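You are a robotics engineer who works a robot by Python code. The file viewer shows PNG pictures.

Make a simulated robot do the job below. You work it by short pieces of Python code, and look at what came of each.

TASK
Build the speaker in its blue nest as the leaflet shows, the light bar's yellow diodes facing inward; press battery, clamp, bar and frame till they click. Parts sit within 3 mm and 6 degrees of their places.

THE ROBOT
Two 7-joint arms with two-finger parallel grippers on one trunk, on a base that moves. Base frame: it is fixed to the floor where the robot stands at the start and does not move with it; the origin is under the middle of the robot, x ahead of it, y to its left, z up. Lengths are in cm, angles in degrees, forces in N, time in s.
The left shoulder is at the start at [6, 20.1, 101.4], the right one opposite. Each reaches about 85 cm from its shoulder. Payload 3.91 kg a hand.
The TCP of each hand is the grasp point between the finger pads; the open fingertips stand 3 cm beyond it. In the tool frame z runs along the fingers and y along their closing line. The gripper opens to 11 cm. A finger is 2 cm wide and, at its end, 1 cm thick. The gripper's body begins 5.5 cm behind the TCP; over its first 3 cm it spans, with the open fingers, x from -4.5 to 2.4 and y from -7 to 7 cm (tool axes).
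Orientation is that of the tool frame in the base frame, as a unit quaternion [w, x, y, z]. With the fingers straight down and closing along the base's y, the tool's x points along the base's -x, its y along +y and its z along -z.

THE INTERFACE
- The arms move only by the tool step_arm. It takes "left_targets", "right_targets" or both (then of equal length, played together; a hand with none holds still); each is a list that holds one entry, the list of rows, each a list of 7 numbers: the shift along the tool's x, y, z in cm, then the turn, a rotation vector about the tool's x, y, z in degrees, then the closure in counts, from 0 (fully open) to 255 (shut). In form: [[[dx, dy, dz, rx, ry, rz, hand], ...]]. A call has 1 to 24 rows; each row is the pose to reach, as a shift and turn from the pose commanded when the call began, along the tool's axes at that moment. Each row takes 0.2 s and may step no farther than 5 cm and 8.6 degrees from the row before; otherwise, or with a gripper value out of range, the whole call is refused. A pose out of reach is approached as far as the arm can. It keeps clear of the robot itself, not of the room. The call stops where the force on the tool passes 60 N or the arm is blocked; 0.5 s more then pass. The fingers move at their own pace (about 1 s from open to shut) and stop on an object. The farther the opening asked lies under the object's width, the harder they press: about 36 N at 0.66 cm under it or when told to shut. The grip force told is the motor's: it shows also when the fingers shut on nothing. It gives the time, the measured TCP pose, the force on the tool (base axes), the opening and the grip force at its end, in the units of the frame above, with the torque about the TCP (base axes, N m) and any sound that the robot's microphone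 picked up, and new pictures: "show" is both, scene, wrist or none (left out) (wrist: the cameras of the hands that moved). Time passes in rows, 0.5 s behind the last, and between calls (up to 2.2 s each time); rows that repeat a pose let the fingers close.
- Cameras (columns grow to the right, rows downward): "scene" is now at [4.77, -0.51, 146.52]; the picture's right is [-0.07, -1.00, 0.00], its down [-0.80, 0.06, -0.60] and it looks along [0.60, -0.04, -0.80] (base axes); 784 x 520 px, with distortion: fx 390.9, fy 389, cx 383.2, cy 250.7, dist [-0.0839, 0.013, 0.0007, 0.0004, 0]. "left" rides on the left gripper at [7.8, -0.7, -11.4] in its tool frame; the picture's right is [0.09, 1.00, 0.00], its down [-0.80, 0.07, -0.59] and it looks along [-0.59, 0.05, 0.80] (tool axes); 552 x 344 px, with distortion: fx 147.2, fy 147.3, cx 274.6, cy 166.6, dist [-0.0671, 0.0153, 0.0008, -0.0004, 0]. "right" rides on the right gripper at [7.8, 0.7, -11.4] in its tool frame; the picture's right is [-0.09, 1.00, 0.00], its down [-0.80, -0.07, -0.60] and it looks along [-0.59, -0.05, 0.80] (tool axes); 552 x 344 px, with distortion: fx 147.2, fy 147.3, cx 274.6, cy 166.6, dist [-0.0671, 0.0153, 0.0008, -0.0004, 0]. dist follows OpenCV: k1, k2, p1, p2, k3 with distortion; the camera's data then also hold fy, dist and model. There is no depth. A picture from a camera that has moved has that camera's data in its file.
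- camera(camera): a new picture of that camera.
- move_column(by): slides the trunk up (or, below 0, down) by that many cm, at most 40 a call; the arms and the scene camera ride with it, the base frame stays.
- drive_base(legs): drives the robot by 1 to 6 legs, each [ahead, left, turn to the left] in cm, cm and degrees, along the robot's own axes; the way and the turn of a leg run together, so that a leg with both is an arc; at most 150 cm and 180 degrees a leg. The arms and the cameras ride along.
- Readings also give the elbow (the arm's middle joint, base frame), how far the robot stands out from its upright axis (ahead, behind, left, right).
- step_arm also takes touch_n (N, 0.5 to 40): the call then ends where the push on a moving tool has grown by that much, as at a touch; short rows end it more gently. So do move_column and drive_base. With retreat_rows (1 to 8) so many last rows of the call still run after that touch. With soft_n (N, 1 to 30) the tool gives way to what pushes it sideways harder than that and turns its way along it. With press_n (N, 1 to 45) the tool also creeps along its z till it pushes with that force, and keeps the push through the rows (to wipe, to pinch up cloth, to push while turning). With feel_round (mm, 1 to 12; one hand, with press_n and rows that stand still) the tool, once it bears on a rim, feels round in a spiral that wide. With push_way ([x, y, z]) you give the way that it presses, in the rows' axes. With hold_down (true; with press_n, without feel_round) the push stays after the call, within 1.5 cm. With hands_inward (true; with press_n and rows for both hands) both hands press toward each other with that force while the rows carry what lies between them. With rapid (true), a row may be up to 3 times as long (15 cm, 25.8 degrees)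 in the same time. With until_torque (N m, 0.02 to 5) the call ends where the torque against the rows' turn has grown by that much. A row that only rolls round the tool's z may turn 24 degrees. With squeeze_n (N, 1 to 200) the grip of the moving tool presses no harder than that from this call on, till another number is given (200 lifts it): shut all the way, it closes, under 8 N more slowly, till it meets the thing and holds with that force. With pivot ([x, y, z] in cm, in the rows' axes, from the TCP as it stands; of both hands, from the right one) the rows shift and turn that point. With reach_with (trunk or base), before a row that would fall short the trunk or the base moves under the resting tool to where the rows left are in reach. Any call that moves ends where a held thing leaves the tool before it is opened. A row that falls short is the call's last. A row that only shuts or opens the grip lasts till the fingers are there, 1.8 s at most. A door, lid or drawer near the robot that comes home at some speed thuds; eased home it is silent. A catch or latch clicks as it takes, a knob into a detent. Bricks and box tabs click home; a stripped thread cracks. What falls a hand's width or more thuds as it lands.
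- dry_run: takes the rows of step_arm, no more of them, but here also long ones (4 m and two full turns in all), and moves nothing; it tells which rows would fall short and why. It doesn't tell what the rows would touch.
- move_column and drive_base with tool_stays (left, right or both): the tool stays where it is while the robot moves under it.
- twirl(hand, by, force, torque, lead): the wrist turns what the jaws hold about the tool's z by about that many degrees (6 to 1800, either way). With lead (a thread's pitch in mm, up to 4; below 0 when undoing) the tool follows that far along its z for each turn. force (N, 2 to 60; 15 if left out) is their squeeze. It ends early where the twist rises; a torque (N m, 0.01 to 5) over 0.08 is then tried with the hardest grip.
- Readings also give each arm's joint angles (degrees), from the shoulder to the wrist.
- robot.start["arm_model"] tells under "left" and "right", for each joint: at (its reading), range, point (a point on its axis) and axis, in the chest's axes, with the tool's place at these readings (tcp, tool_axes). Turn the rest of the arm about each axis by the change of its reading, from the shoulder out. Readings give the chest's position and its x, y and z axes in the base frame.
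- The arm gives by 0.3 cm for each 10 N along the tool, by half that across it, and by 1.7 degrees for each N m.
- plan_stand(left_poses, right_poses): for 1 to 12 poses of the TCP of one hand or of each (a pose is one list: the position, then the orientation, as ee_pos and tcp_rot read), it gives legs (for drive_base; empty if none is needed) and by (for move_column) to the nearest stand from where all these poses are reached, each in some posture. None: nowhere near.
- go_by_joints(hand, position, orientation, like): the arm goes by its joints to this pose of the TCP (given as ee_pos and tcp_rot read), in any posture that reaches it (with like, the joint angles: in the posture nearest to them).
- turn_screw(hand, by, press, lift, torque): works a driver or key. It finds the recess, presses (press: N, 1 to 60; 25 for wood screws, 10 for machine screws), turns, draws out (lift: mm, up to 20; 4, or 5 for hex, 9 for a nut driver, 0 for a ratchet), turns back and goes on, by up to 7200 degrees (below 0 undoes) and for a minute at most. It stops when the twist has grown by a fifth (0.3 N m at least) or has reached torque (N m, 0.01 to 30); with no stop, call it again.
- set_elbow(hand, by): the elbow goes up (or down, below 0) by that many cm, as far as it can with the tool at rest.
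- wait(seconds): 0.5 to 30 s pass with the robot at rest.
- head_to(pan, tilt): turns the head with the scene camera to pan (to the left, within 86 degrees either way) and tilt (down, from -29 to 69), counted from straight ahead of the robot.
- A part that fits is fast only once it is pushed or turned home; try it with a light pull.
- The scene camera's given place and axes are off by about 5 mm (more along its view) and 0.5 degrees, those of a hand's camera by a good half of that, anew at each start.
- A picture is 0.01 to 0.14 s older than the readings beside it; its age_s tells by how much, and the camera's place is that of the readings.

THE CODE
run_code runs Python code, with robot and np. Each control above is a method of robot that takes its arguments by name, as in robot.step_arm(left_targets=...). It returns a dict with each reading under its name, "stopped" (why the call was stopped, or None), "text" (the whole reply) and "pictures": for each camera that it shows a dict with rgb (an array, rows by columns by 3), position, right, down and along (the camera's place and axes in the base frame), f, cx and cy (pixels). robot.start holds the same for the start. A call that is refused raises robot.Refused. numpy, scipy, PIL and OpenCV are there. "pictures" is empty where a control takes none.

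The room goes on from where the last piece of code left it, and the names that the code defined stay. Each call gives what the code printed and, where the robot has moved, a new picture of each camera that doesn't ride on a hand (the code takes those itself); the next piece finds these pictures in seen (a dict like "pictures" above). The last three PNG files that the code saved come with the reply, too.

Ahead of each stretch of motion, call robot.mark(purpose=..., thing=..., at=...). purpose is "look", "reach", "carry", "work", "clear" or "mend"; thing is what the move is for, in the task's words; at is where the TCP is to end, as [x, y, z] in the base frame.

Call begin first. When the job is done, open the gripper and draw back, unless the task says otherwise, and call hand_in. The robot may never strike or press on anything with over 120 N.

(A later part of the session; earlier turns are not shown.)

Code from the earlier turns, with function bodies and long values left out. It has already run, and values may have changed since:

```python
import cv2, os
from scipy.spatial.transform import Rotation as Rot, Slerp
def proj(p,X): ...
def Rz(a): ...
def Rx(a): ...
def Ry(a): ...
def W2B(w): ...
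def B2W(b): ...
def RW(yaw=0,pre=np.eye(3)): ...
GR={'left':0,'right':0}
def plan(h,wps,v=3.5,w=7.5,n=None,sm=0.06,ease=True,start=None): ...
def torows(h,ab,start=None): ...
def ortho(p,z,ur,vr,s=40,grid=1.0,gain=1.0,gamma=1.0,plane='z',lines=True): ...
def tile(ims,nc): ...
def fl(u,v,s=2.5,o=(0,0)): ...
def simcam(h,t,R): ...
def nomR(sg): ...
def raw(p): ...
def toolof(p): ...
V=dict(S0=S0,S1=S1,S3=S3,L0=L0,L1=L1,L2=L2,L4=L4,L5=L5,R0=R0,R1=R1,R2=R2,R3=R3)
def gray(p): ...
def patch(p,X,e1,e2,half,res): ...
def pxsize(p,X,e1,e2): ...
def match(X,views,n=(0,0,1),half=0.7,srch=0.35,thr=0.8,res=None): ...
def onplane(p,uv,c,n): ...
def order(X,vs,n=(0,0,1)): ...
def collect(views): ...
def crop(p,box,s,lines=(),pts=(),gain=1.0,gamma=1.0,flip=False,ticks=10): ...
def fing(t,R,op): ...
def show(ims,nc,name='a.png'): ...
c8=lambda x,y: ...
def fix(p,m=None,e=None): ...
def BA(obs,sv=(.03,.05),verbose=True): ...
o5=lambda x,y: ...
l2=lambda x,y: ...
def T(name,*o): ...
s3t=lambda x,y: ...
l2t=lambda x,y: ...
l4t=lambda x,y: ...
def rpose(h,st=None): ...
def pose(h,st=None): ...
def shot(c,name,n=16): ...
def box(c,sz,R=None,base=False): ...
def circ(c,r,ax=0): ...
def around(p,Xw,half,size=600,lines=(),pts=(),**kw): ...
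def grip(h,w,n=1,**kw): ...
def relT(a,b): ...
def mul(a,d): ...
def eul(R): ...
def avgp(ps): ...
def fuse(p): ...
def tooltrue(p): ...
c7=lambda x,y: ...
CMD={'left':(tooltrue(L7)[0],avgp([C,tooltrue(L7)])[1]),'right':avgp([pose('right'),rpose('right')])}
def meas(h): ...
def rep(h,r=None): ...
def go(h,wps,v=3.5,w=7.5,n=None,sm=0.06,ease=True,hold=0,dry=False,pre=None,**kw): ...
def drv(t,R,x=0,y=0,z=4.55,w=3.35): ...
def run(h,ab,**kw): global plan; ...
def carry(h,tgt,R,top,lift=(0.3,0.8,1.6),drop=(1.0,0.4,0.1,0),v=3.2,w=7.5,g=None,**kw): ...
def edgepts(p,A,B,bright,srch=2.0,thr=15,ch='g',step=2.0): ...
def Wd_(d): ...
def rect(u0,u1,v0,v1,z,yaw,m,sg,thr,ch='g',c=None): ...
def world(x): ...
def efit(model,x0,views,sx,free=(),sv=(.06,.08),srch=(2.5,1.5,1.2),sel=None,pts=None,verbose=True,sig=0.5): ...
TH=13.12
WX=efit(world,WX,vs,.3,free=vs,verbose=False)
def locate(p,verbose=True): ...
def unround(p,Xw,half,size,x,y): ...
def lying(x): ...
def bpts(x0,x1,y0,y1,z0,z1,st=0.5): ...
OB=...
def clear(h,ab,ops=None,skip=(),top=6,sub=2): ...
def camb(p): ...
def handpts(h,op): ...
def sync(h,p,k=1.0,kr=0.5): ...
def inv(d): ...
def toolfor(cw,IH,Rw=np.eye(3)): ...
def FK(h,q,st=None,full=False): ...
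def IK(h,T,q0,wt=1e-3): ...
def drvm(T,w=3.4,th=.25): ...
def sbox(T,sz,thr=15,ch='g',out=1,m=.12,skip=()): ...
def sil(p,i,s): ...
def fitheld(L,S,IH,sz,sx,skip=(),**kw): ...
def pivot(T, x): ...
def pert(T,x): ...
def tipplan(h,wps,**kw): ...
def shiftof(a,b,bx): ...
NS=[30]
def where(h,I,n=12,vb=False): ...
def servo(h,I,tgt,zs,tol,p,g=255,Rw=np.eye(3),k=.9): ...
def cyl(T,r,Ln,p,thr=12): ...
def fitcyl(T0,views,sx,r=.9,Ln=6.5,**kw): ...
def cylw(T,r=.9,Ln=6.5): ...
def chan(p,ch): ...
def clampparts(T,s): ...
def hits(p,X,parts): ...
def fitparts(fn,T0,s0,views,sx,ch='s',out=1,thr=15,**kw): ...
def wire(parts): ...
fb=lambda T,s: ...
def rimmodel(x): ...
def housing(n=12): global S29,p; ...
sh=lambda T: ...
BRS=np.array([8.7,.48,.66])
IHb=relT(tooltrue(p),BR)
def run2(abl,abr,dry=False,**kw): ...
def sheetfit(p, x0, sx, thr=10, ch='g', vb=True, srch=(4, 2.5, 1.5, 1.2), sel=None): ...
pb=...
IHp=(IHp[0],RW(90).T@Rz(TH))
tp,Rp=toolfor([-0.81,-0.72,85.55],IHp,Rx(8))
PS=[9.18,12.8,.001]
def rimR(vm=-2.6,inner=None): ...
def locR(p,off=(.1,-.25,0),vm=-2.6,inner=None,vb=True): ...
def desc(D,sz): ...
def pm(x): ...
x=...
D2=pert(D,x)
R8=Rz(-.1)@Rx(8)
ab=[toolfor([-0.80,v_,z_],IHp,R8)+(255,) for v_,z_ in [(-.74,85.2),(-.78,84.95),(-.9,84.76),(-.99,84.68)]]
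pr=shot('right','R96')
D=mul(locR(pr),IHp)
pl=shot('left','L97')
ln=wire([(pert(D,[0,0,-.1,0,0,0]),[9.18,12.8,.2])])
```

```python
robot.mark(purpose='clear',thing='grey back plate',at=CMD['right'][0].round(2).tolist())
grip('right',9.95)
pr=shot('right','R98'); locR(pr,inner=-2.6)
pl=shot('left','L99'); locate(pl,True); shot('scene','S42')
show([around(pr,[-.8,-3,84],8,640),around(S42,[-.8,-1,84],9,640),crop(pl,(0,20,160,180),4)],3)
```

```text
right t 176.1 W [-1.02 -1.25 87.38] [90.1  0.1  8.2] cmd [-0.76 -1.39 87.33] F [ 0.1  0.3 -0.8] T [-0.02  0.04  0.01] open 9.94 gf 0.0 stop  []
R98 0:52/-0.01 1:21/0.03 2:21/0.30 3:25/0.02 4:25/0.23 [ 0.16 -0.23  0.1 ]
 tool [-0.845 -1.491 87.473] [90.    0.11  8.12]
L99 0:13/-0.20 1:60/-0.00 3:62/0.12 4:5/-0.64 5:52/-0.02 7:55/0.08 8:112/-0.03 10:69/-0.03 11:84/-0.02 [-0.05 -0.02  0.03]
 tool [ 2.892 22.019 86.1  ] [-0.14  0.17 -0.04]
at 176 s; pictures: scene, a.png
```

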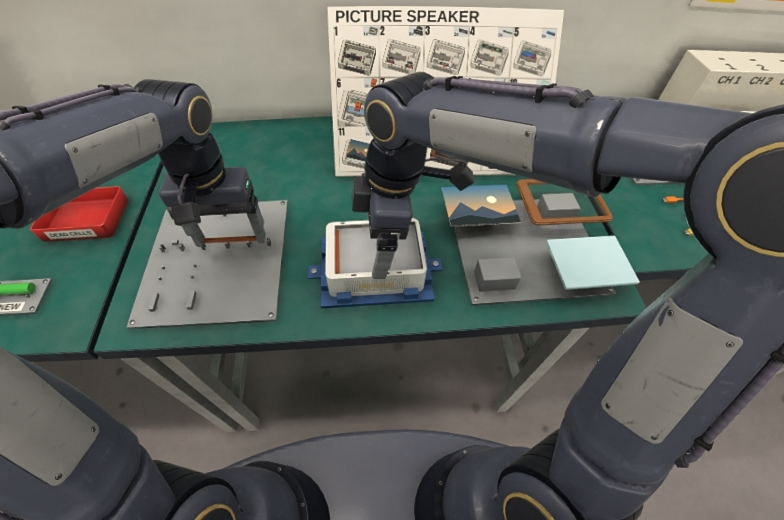

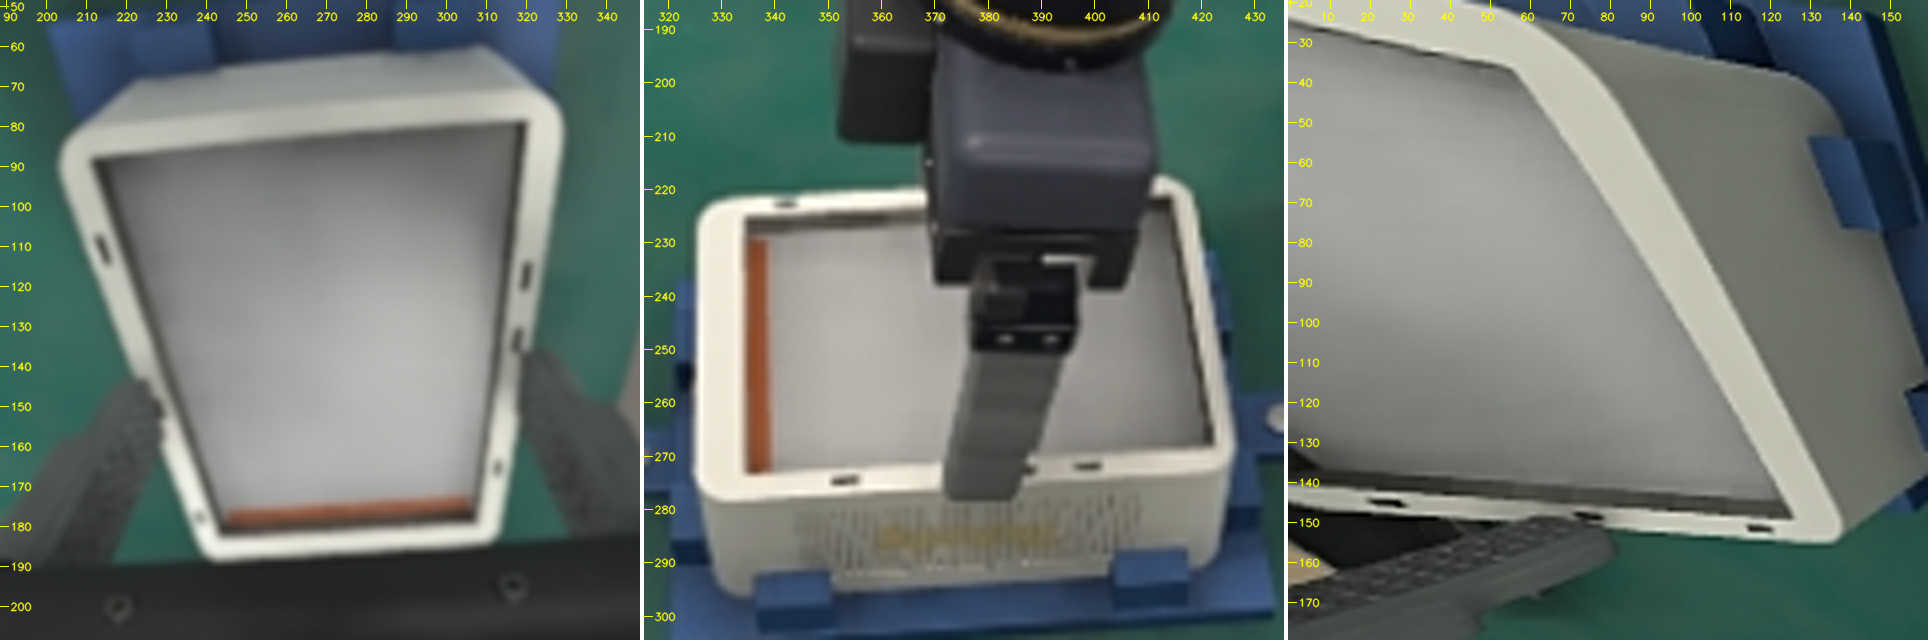

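```python
efit(lambda x: world(WX)[4:5]+world(WX)[6:],[],[S42],1,free=[S42],sv=(.05,.05),verbose=False)
def pm(x):
    zz=lambda u,v: x[0]+x[1]*(v+.96)/6.4+x[2]*(u+.81)/4.6
    f=lambda u,v,dz=0: W2B([u,v,zz(u,v)+dz])
    return [(f(3.78,-7),f(3.8,4.4),Wd_([-1,0,0]),10,'r'),(f(-5.42,-7),f(-5.4,4.4),Wd_([1,0,0]),10,'r'),(f(-4.5,-7.36),f(3.3,-7.37),Wd_([0,1,0]),10,'r'),
      (f(-4.5,x[3],.02),f(3.2,x[3]-.02,.02),Wd_([0,-1,0]),15,'b'),(f(-4.5,x[4],.02),f(3.2,x[4]-.02,.02),Wd_([0,-1,0]),10,'o')]
x=efit(pm,[83.08,0,0,4.75,5.35],[pl,pr,S42],[.5,.3,.3,.3,.3],sel=lambda p,i,s:{'left':i==0,'right':i in(0,1,3,4),'scene':i in(2,3,4)}[p['cam']])
show([ortho(S42,83.08,(-7,5.5),(2,8),70),ortho(pr,83.08,(-7,5.5),(2,8),70),crop(V['S30'],(462,75,555,128),10)],3)
def gm(x): return [(pert((W2B([x[0],x[1],x[2]]),Rz(TH+x[3])),np.zeros(6)),x[4:7])]
def gmod(x):
    T_,sz=gm(x)[0]; return sbox(T_,sz,15,'r',-1,m=.4)
xg=efit(gmod,[-4.7,-34.85,82.05,0,9.18,12.0,.55],[S42,V['S30'],V['S0'],V['S1']],[.5,.5,.1,2,.02,.3,.2],sel=sil)
show([around(S42,[-4.7,-34.8,82],9,900,lines=wire(gm(xg))),around(S42,[-4.7,-19.6,81],5,900,lines=box([-4.7,-19.65,80.05],[4,6,3.5]))],2,'b.png')
```

```text
x [83.161  0.049 -0.041  4.865  5.491] 
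sd [0.014 0.019 0.015 0.019 0.022]
L99 0:55/-0.09 
R98 0:45/-0.05 1:45/-0.05 3:27/-0.01 4:27/0.33 
S42 2:20/-0.58 3:20/0.09 4:20/-0.24 
x [ -4.695 -34.791  82.053   0.131   9.182  11.853   0.464] 
sd [0.042 0.048 0.069 0.122 0.019 0.034 0.045]
S42 1:24/-0.16 2:24/-0.05 4:34/-0.10 7:32/0.13 
S30 1:24/0.08 2:24/-0.26 4:34/0.29 7:32/-0.31 
S0 1:18/0.08 2:18/0.15 4:24/-0.16 7:23/0.16 
S1 1:21/0.03 2:17/0.59 4:29/0.01 7:27/0.01
at 176 s; pictures: b.png
```

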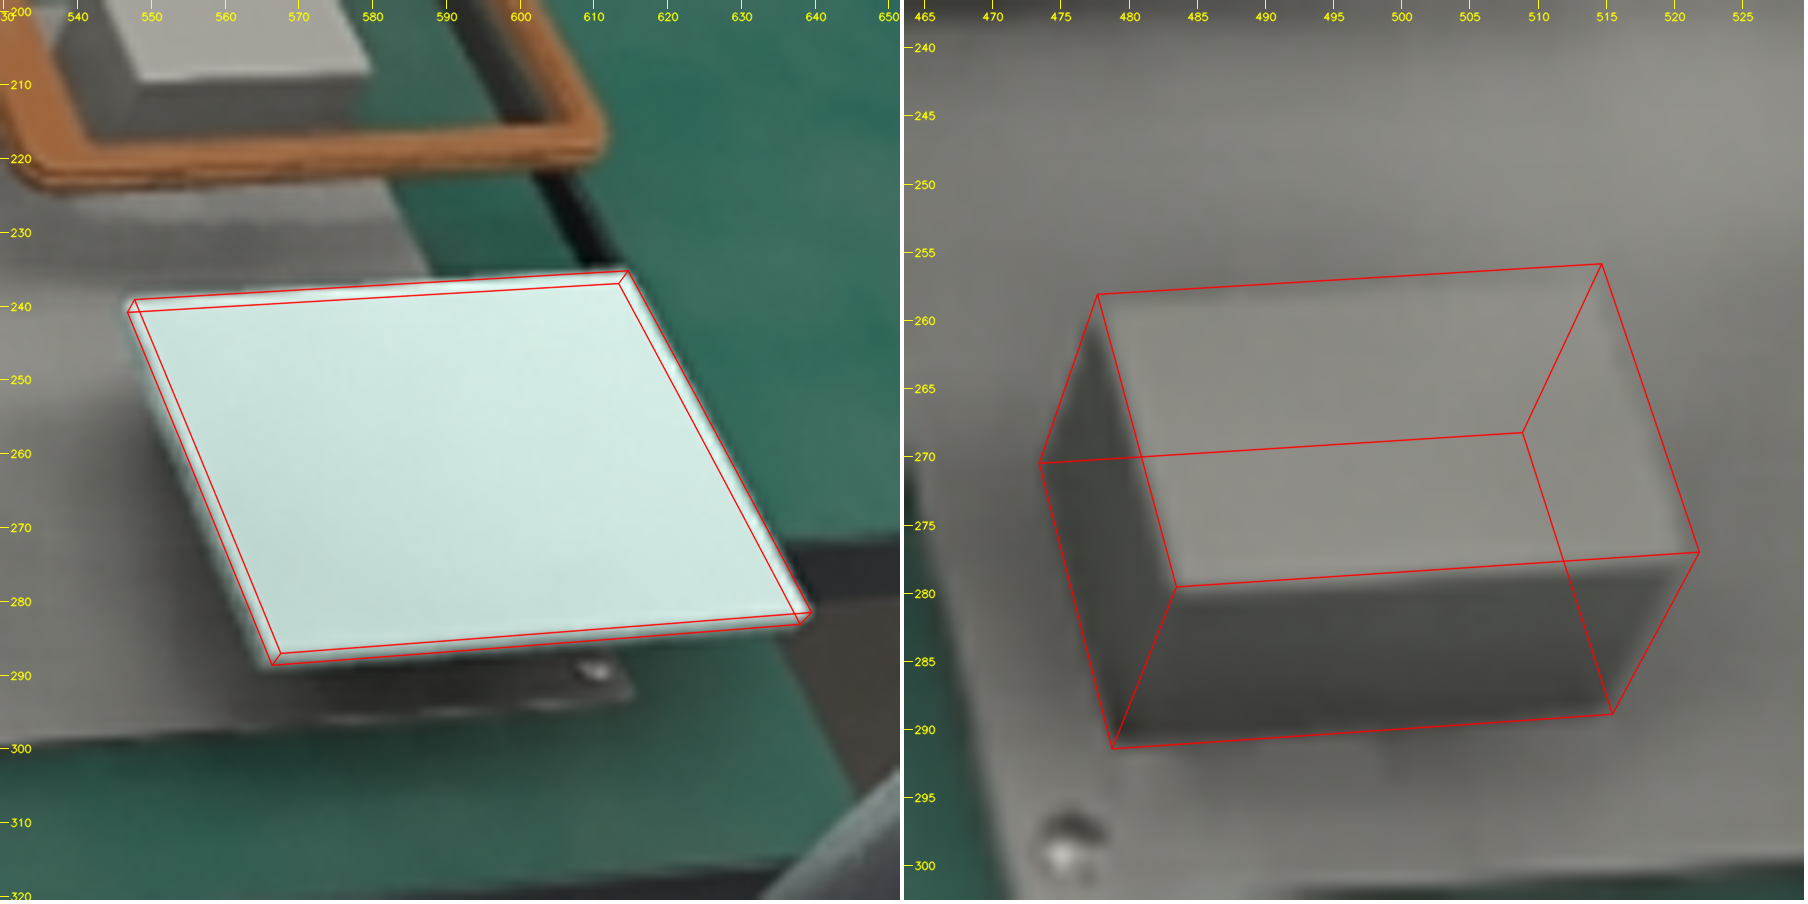

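```python
show([ortho(S42,83.1,(-7,5.5),(2,8),70),ortho(pr,83.1,(-7,5.5),(2,8),70),ortho(pr,83.98,(-7,5.5),(2,8),70)],3)
show([crop(V['S30'],(420,72,560,128),13)],1,'b.png')
t,R=tooltrue(pl); Db=mul((t,R),IHb)
show([around(pl,B2W(Db[0]),6,900,lines=wire([(Db,BRS)])),around(S42,B2W(Db[0]),6,900,lines=wire([(Db,BRS)]))],2,'c.png')
```

```text
at 176 s; pictures: a.png, b.png, c.png
```

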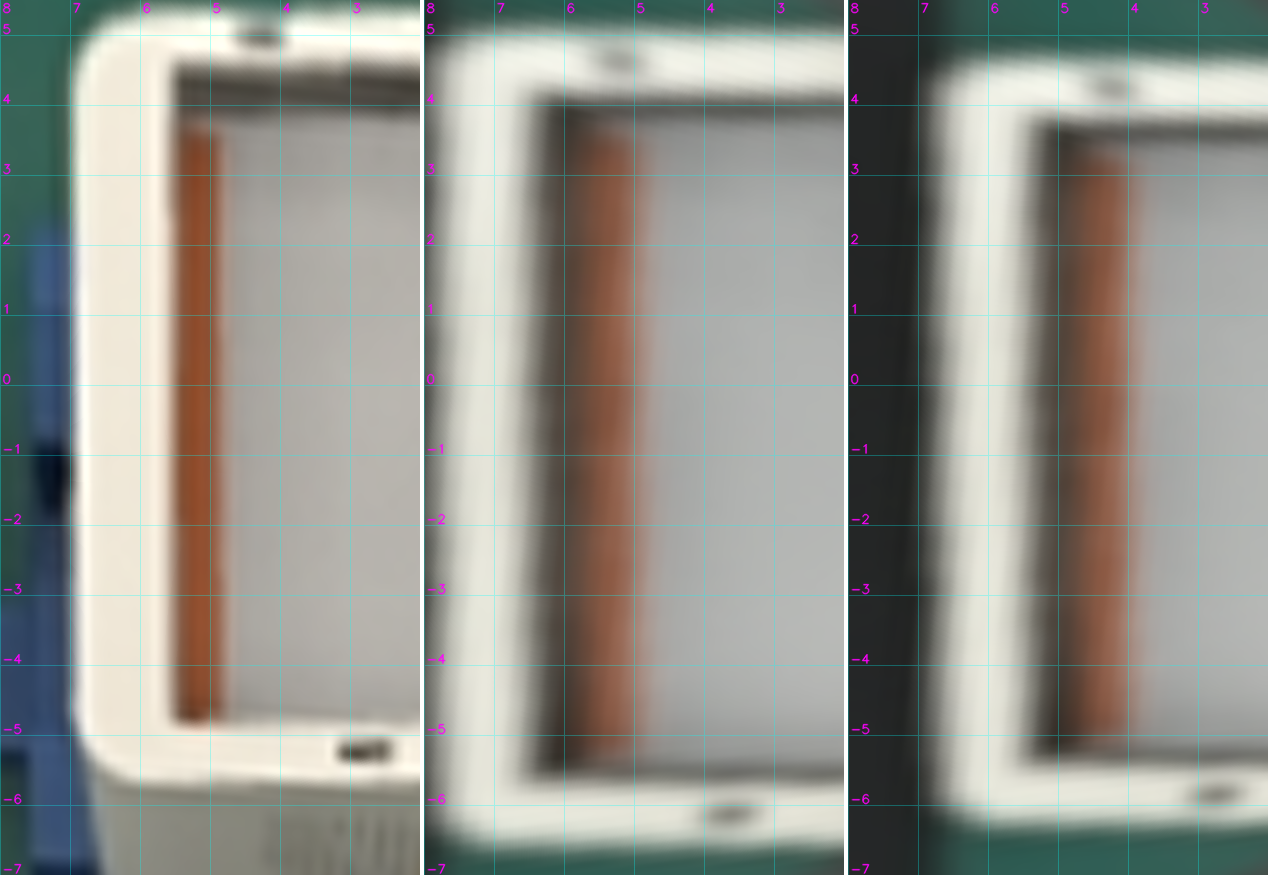

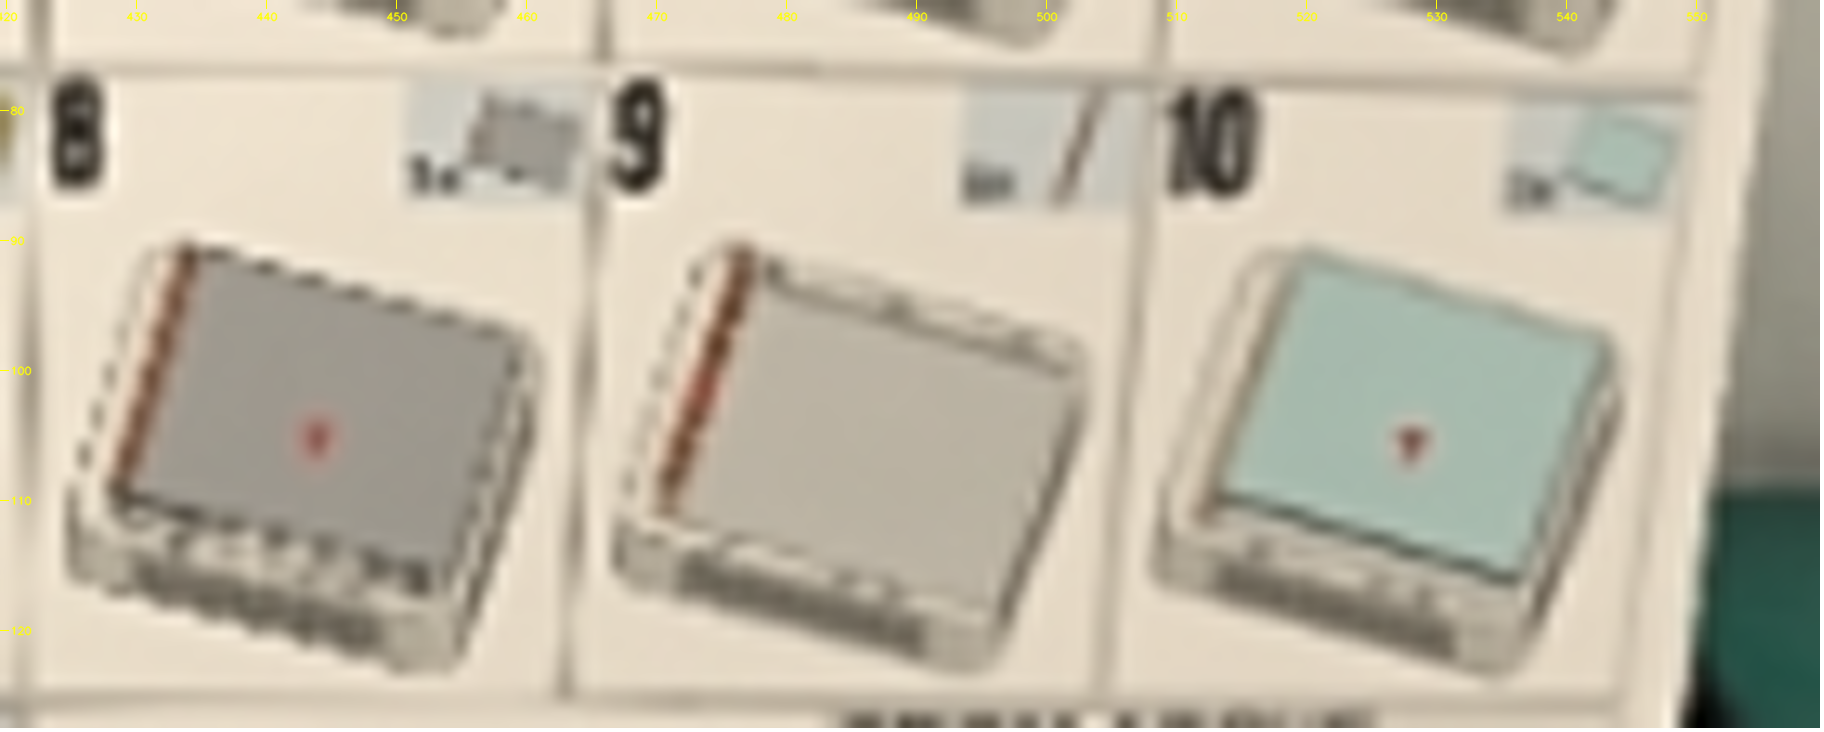

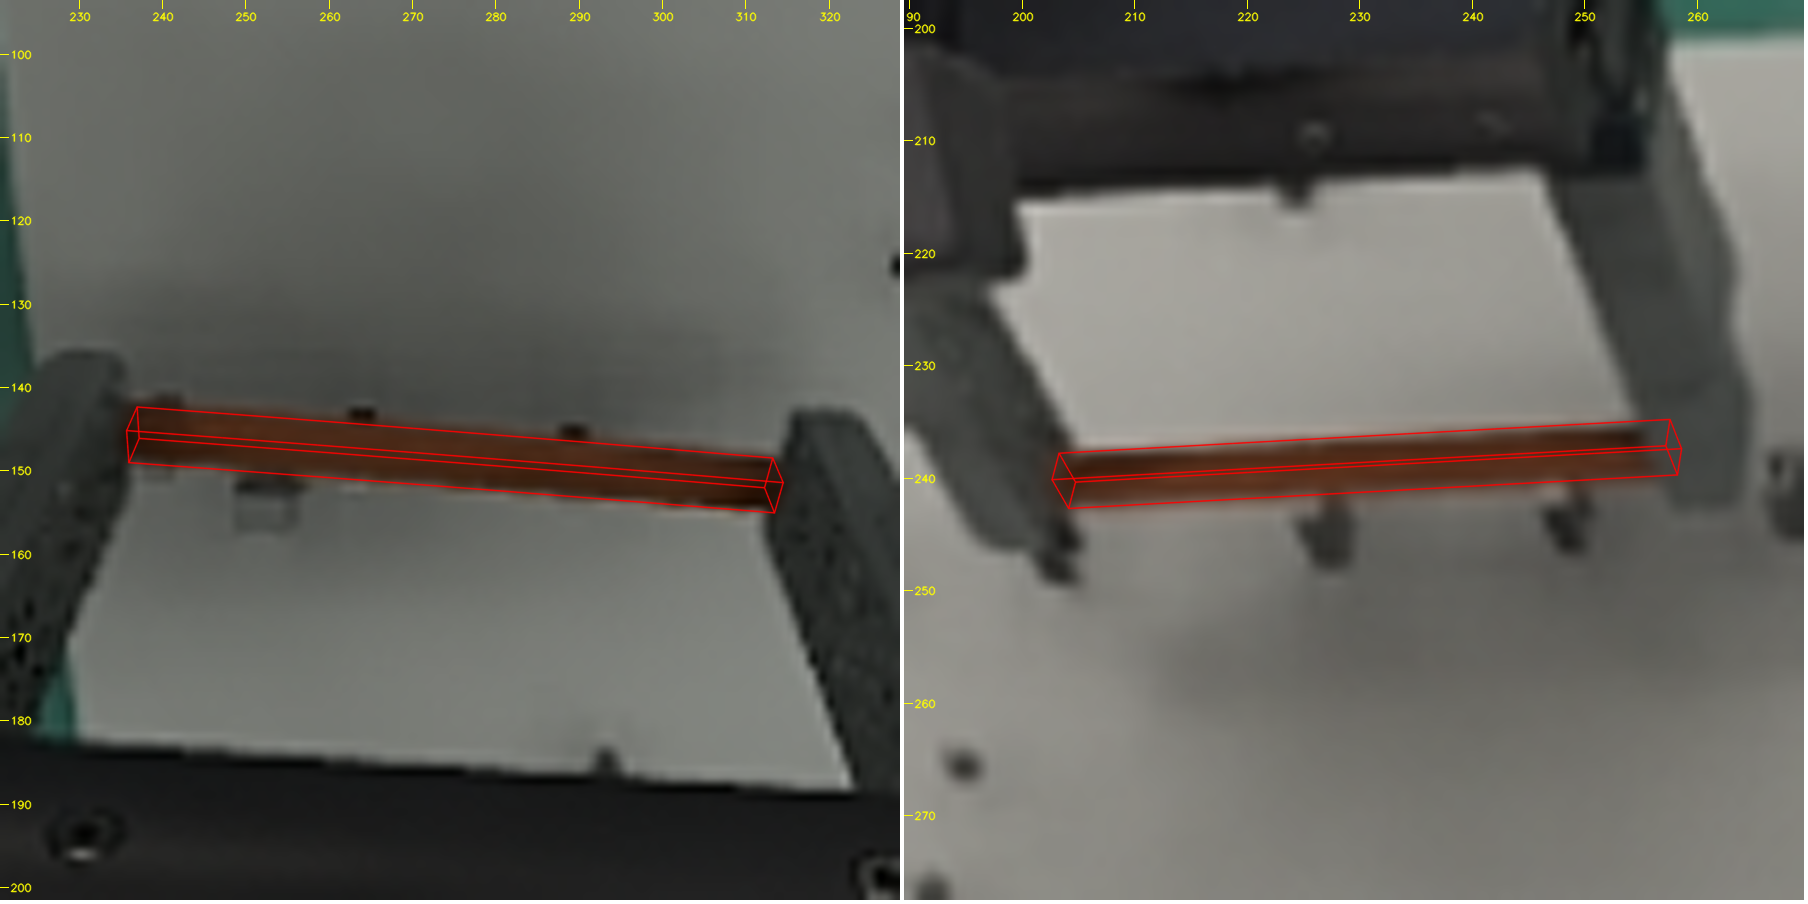

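```python
sync('right',pr,1,.5); sync('left',pl,1,.5)
IHb=(IHb[0]+[.03,0,0],IHb[1]) if abs(IHb[0][0]+.088)<.005 else IHb
RB=Rz(180-.13)
tb,Rb=toolfor([-0.80,5.10,84.8],IHb,RB); print(B2W(tb),eul(Rb))
wb=B2W(tb); sl=Slerp([0,1],Rot.from_matrix([CMD['left'][1],Rb]))
abl=plan('left',[(W2B([2.2,18,89.0]),sl(.27).as_matrix(),255),(W2B([wb[0]+.2,wb[1]+1,89.0]),sl(.95).as_matrix(),255),(tb+[0,0,.3],Rb,255)],n=14)+[(tb,Rb,255)]
g=GR['right']; tg=W2B([-4.70,-34.79,86.15]); c=CMD['right']
abr=[(c[0]+[0,0,.7],c[1],g)]; abr+=plan('right',[(W2B([-1.3,-5,89.2]),RW(90,Rx(6)),g),(W2B([-4.4,-32,88.2]),RW(90),g),(tg+[0,0,.35],RW(90),g)],n=13,start=abr[0][:2])+[(tg,RW(90),g)]
OBs=dict(OB); clear('left',abl,ops=8.7); clear('right',abr); run2(abl,abr,dry=True)
print([B2W(a[0]).round(1).tolist() for a in abl]);print([B2W(a[0]).round(1).tolist() for a in abr])
```

```text
[-0.816  5.159 87.797] [-89.931  -0.014  -0.023]
clear 15 [(0.72, 14, 'f+', 'rimB'), (0.72, 14, 'f+', 'rimL'), (0.72, 14, 'f-', 'rimF'), (0.72, 14, 'f-', 'rimL'), (1.82, 14, 'f+', 'ledB'), (1.82, 14, 'f+', 'ledL')]
clear 15 [(0.55, 14, 'f-', 'sheets'), (0.56, 14, 'f+', 'sheets'), (0.62, 0, 'f-', 'rimB'), (0.63, 0, 'f+', 'rimF'), (1.72, 0, 'f-', 'ledB'), (1.73, 0, 'f+', 'ledF')]
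every row is in reach
[[3.0, 21.5, 86.4], [2.7, 20.5, 87.1], [2.5, 19.3, 88.0], [2.2, 18.1, 88.8], [1.9, 16.8, 89.0], [1.6, 15.4, 89.0], [1.2, 14.0, 89.0], [0.9, 12.6, 89.0], [0.6, 11.2, 89.0], [0.3, 9.8, 89.0], [-0.1, 8.5, 89.0], [-0.4, 7.1, 89.0], [-0.7, 5.9, 88.6], [-0.8, 5.2, 88.1], [-0.8, 5.2, 87.8]]
[[-0.8, -1.5, 88.2], [-1.0, -2.8, 88.5], [-1.3, -5.2, 89.0], [-1.7, -8.1, 89.1], [-2.0, -11.0, 89.0], [-2.3, -13.9, 88.9], [-2.7, -16.8, 88.8], [-3.0, -19.8, 88.7], [-3.3, -22.7, 88.5], [-3.7, -25.6, 88.4], [-4.0, -28.5, 88.3], [-4.3, -31.4, 88.0], [-4.6, -33.7, 87.1], [-4.7, -34.8, 86.5], [-4.7, -34.8, 86.1]]
at 176 s; pictures: scene
```

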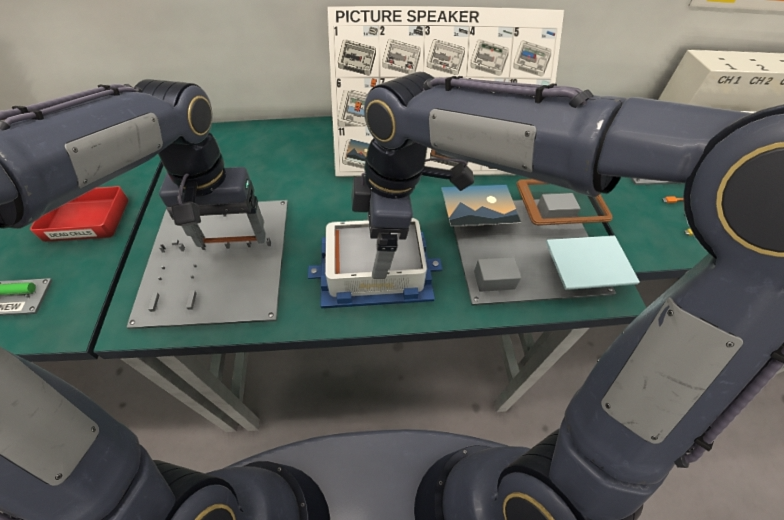

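```python
robot.mark(purpose='carry',thing='light bar',at=tb.round(2).tolist())
run2(abl,abr)
pl,Db=where('left',IHb,16,True); pr=shot('right','R101'); fuse(pr); shot('scene','S43')
ln=wire([(Db,BRS)])+[(np.array(s[:2]),(0,255,0)) for s in world(WX)[:8]]
show([around(pl,[-.8,4,84],7,900,lines=ln),around(S43,[-.8,3,84],8,900,lines=ln)],2)
show([around(pl,[-.8,4,84],7,900),around(S43,[-.8,3,84],8,900)],2,'b.png')
```

```text
left t 179.9 W [-0.71  5.24 87.79] [-89.7   0.    0.1] cmd [-0.82  5.16 87.8 ] F [ 0.3 -0.9  0.1] T [0.   0.01 0.  ] open 8.71 gf 36.2 stop  []
right t 179.9 W [ -4.66 -34.77  86.18] [90.2  0.1  0.2] cmd [ -4.7  -34.79  86.15] F [ 0.1 -0.3  0.3] T [ 0.   -0.04  0.  ] open 9.94 gf 0.0 stop  []
L92 0:12/-0.29 1:13/0.05 3:38/-0.01 4:7/0.14 5:10/0.15 7:11/-0.01 8:14/-0.12 9:32/0.03 10:103/-0.00 [-0.04 -0.1  -0.03]
 tool [-0.772  5.136 87.753] [-89.81   0.13   0.07]
L92 part at [-0.764  5.082 84.755] [  0.22  -0.15 180.  ]
at 180 s; pictures: scene, a.png, b.png
```

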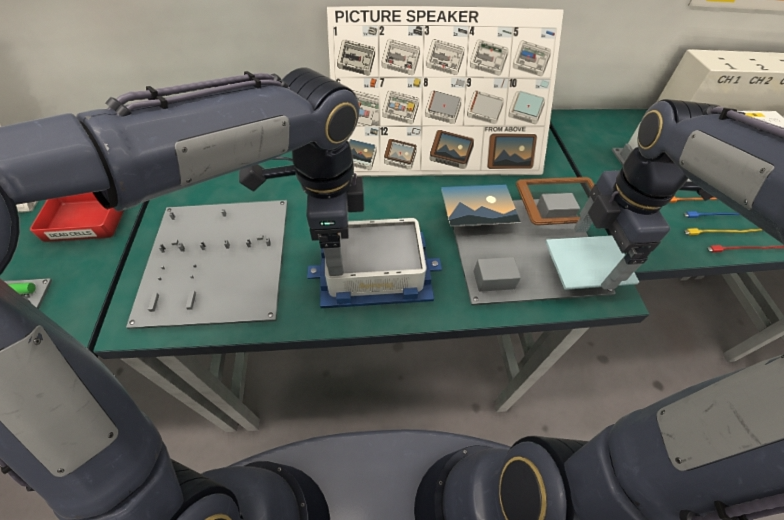

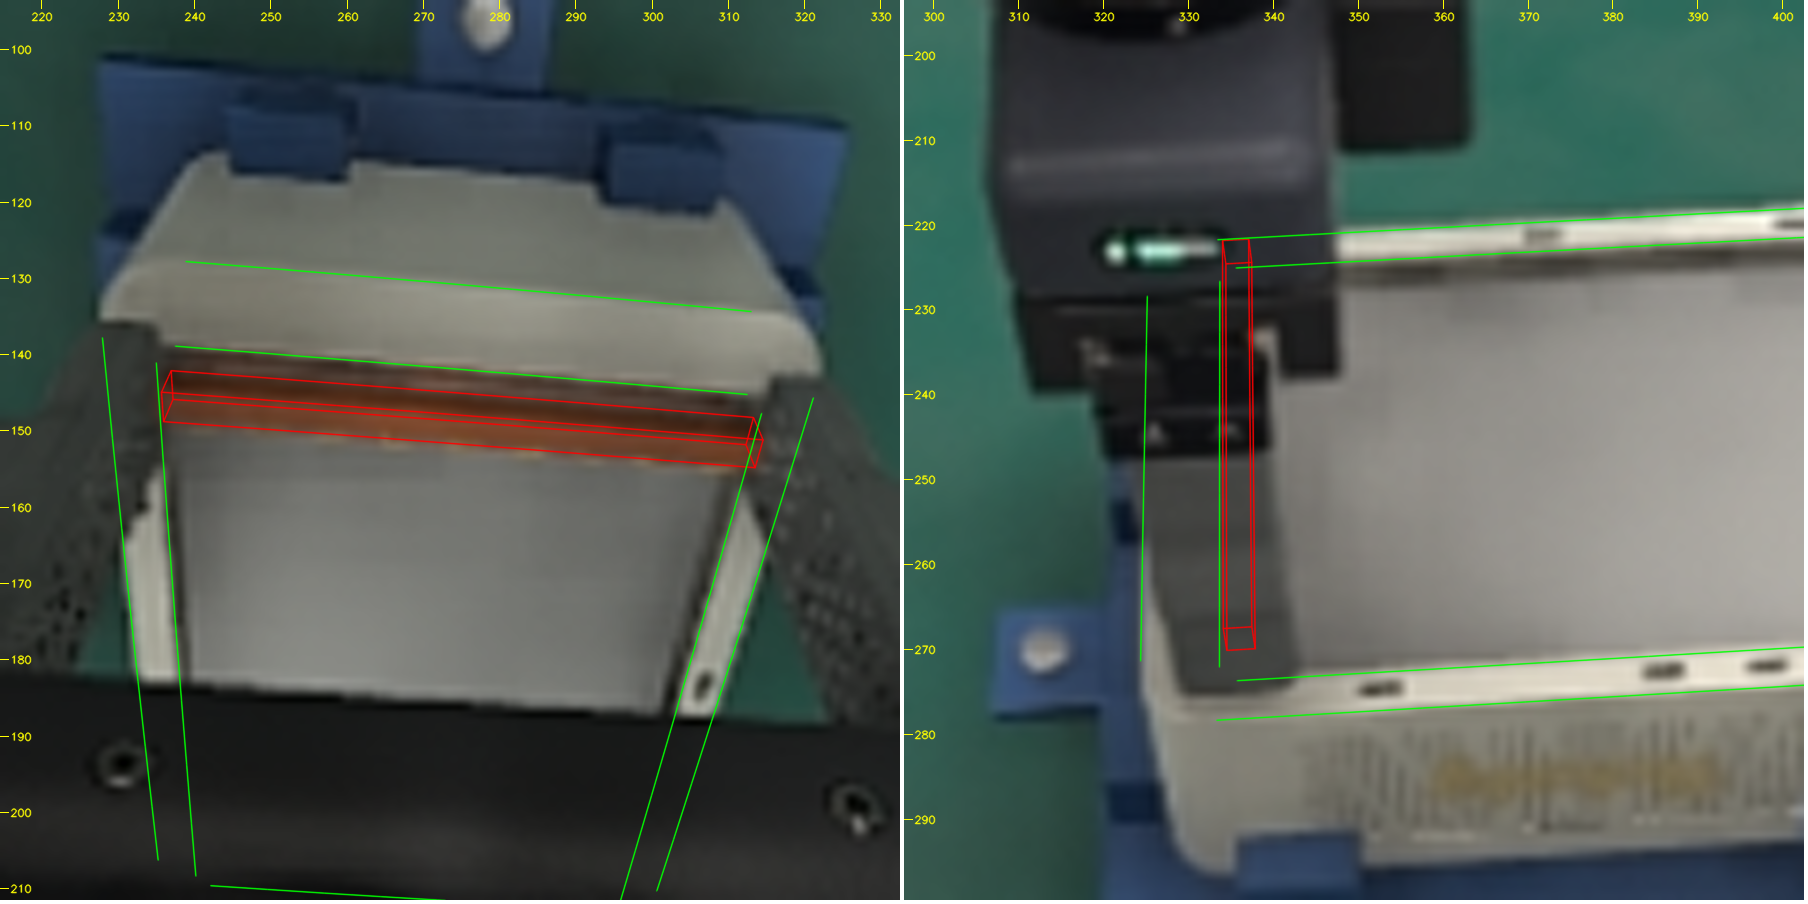

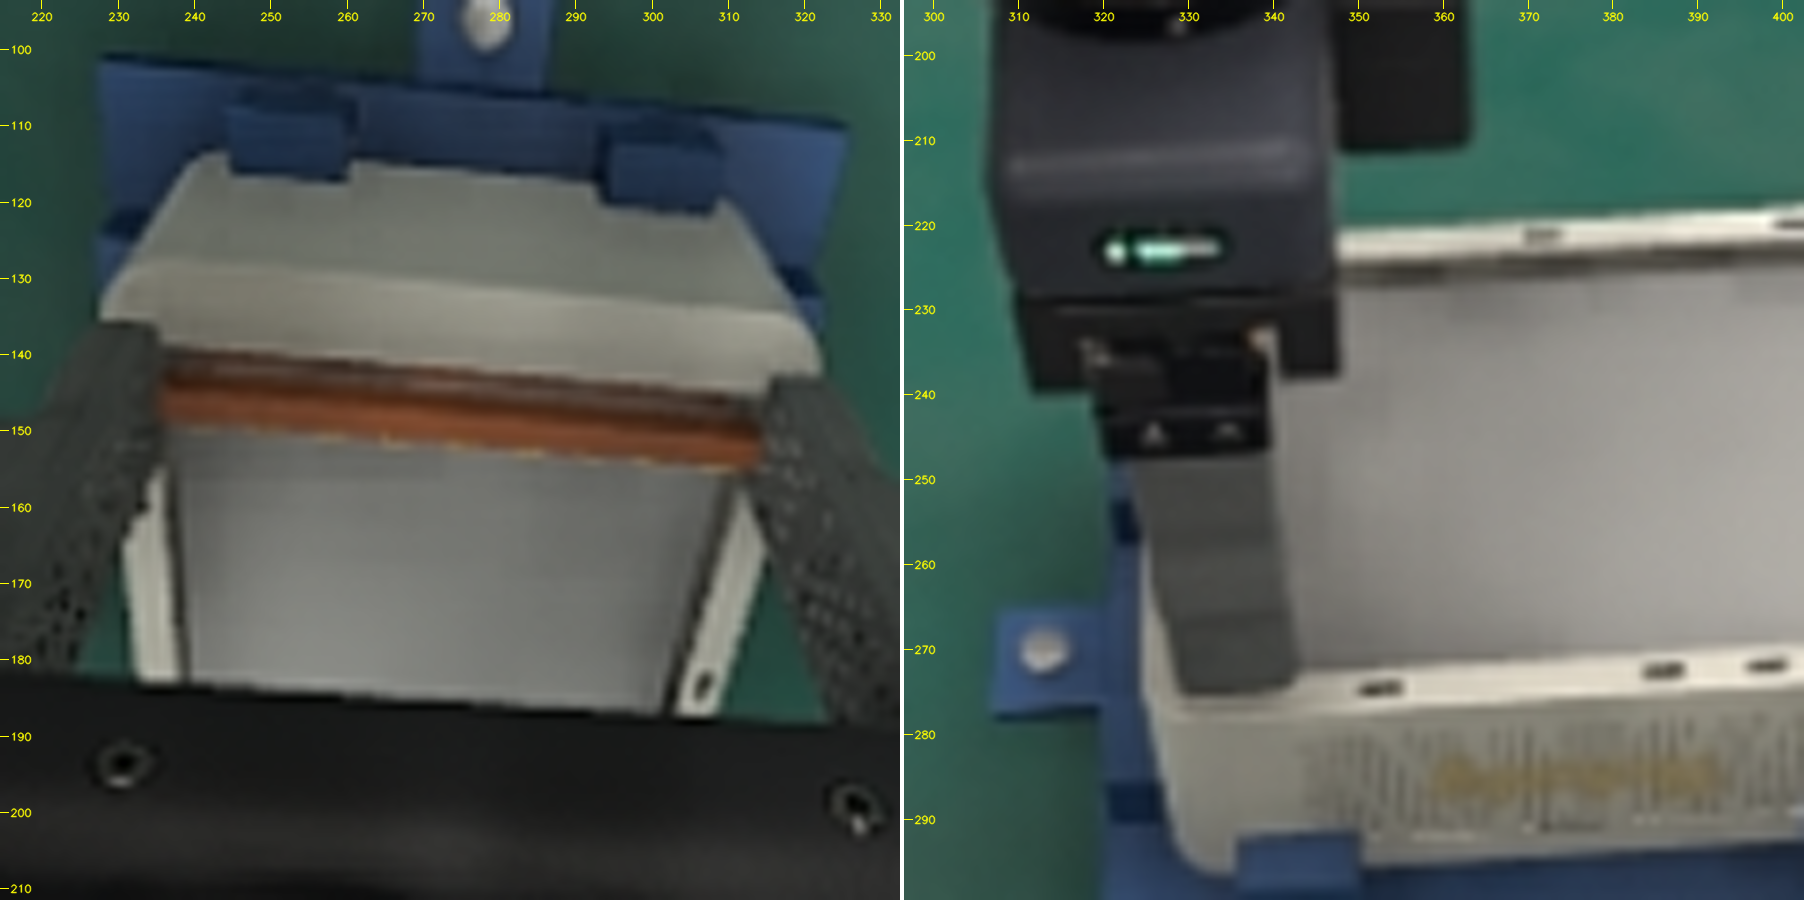

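```python
NS[0]=102
sync('left',pl,1,.7)
ab=[toolfor([-0.80,5.10,z_],IHb,RB)+(255,) for z_ in (84.5,84.27,84.16)]
robot.mark(purpose='carry',thing='light bar',at=ab[-1][0].round(2).tolist())
r=run('left',ab,touch_n=2.5)
pl,Db=where('left',IHb,16,True); shot('scene','S43')
ln=wire([(Db,BRS)])+[(np.array(s[:2]),(0,255,0)) for s in world(WX)[:8]]
show([around(pl,[-.8,4,84],6,900,lines=ln),around(pl,[-.8,4,84],6,900)],2)
```

```text
left t 181.2 W [-0.8   5.18 87.3 ] [-89.8  -0.4   0.1] cmd [-0.82  5.16 87.3 ] F [0.2 0.7 0.7] T [ 0.02  0.01 -0.01] open 8.71 gf 36.2 stop stopped in row 3 (left hand): the force on the tool changed by as much as was asked; the c []
L103 0:10/-0.27 1:12/0.08 3:39/0.09 4:6/0.06 5:10/0.04 7:30/0.09 8:14/-0.27 9:33/0.01 10:105/-0.01 [ 0.03 -0.01 -0.04]
 tool [-0.788  5.177 87.263] [-89.82  -0.35   0.11]
L103 part at [-0.755  5.125 84.266] [ -0.53  -0.2  179.98]
at 181 s; pictures: scene, a.png
```

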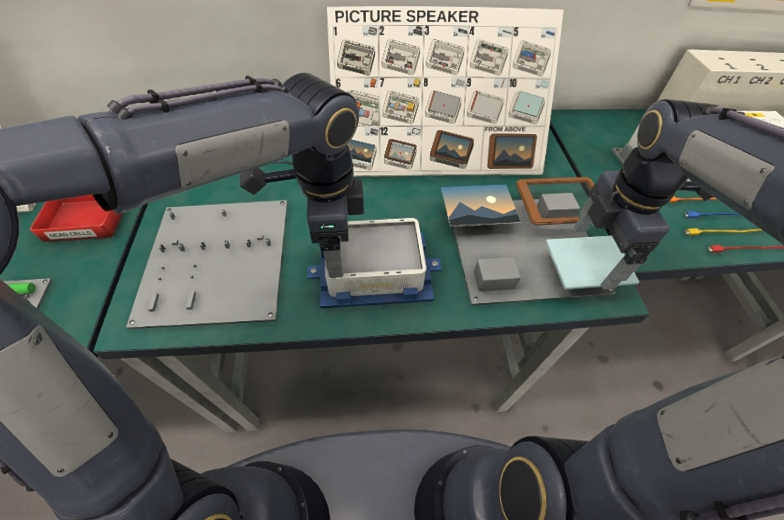

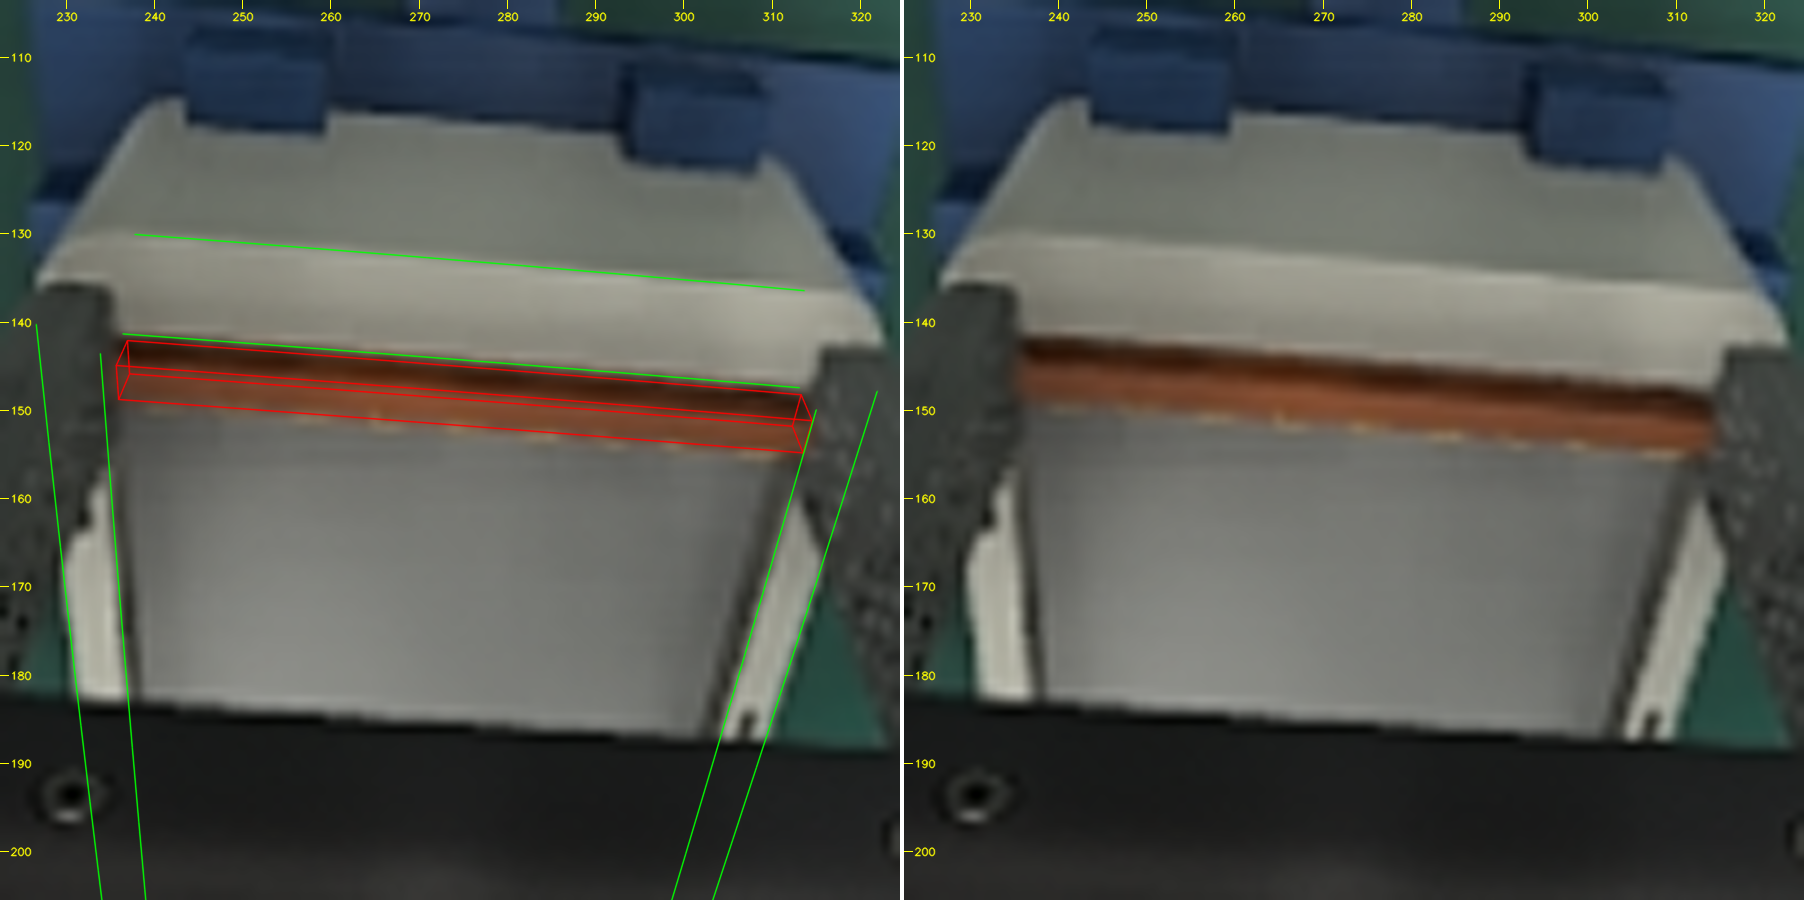

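```python
print(r['stopped'])
def prof(p,xs,z=3.33):
    t,R=tooltrue(p); ys=np.linspace(-3.6,3.6,60); out=[]
    for x_ in xs:
        uv=proj(p,t+np.c_[np.full(60,x_),ys,np.full(60,z)]@R.T).astype(np.float32)
        out.append(cv2.remap(p['rgb'].astype(np.float32),uv[None,:,0],uv[None,:,1],cv2.INTER_LINEAR)[0].mean(0))
    return np.array(out)
xs=np.arange(.8,-1.0,-.05)
P=[prof(V[n],xs) for n in('L99','L92','L103')]
for i,x_ in enumerate(xs): print('%.2f'%x_,*[a[i].round().astype(int) for a in P])
```

```text
stopped in row 3 (left hand): the force on the tool changed by as much as was asked; the commanded pose now lies on the row's line, as far along as the tool got
0.80 [74 77 72] [127 124 113] [140 138 126]
0.75 [74 76 72] [129 125 114] [138 136 125]
0.70 [74 76 72] [130 125 114] [137 135 124]
0.65 [73 75 72] [126 119 108] [136 134 123]
0.60 [73 75 71] [113 103  92] [136 134 123]
0.55 [73 75 71] [95 83 72] [136 134 122]
0.50 [74 76 71] [82 68 57] [137 134 123]
0.45 [75 76 71] [76 60 50] [139 134 123]
0.40 [75 74 69] [76 59 50] [138 132 120]
0.35 [75 71 65] [80 63 53] [130 121 109]
0.30 [75 68 61] [84 65 55] [114 101  89]
0.25 [74 63 54] [83 64 53] [96 80 67]
0.20 [72 56 45] [80 59 48] [81 62 48]
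0.15 [70 50 38] [77 54 41] [71 48 33]
0.10 [70 46 32] [74 48 34] [65 39 24]
0.05 [70 43 27] [72 44 28] [64 35 19]
-0.00 [71 41 25] [73 42 25] [67 35 18]
-0.05 [72 41 24] [78 44 25] [73 39 20]
-0.10 [72 41 24] [84 48 28] [82 45 25]
-0.15 [72 40 23] [92 53 32] [92 52 31]
-0.20 [71 39 22] [100  58  37] [102  59  38]
-0.25 [70 38 21] [107  64  42] [111  66  44]
-0.30 [68 37 20] [113  68  45] [118  71  48]
-0.35 [67 37 20] [115  69  45] [121  73  49]
-0.40 [65 36 20] [114  68  44] [121  72  48]
-0.45 [64 36 20] [113  67  44] [119  71  47]
-0.50 [63 37 21] [111  68  44] [117  72  47]
-0.55 [62 39 23] [110  69  47] [116  73  49]
-0.60 [63 43 28] [109  73  51] [115  77  54]
-0.65 [67 50 36] [109  78  58] [114  82  61]
-0.70 [74 60 48] [110  85  67] [115  88  69]
-0.75 [83 73 63] [113  93  78] [116  96  79]
-0.80 [91 85 76] [113  99  86] [115 101  87]
-0.85 [95 91 84] [110 102  91] [112 102  91]
-0.90 [94 93 86] [107 102  93] [108 102  93]
-0.95 [92 93 87] [104 102  95] [105 102  95]
at 181 s; pictures: none, as the robot has not moved
```

```python
sync('left',pl,1,.7)
r=run('left',[toolfor([-0.79,5.07,84.16],IHb,RB)+(255,)],touch_n=3.5)
pl,Db=where('left',IHb,16,True)
P=[prof(p_,xs) for p_ in(V['L103'],pl)]
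for i,x_ in list(enumerate(xs))[4::2]: print('%.2f'%x_,*[a[i].round().astype(int) for a in P])
show([around(pl,[-.8,4,84],6,900)],1)
```

```text
left t 181.9 W [-0.94  5.16 87.28] [-89.8  -0.2  -0.3] cmd [-0.81  5.13 87.16] F [ 0.9 -0.3  2.3] T [0.02 0.01 0.  ] open 8.71 gf 36.1 stop  []
L104 0:11/-0.26 1:12/0.09 3:39/0.10 4:7/0.05 5:9/0.04 7:33/0.09 8:14/-0.19 9:32/-0.00 10:106/-0.00 [ 0.08 -0.03 -0.04]
 tool [-0.866  5.138 87.24 ] [-89.85  -0.12  -0.33]
L104 part at [-0.844  5.062 84.243] [ -0.16   0.49 179.95]
0.60 [136 134 123] [140 138 126]
0.50 [137 134 123] [143 140 128]
0.40 [138 132 120] [133 125 114]
0.30 [114 101  89] [95 81 69]
0.20 [81 62 48] [68 47 34]
0.10 [65 39 24] [60 34 18]
-0.00 [67 35 18] [64 32 15]
-0.10 [82 45 25] [79 42 22]
-0.20 [102  59  38] [100  58  36]
-0.30 [118  71  48] [117  71  47]
-0.40 [121  72  48] [119  71  47]
-0.50 [117  72  47] [116  71  47]
-0.60 [115  77  54] [113  75  53]
-0.70 [115  88  69] [113  87  69]
-0.80 [115 101  87] [114  99  86]
-0.90 [108 102  93] [107 101  93]
at 182 s; pictures: scene, a.png
```

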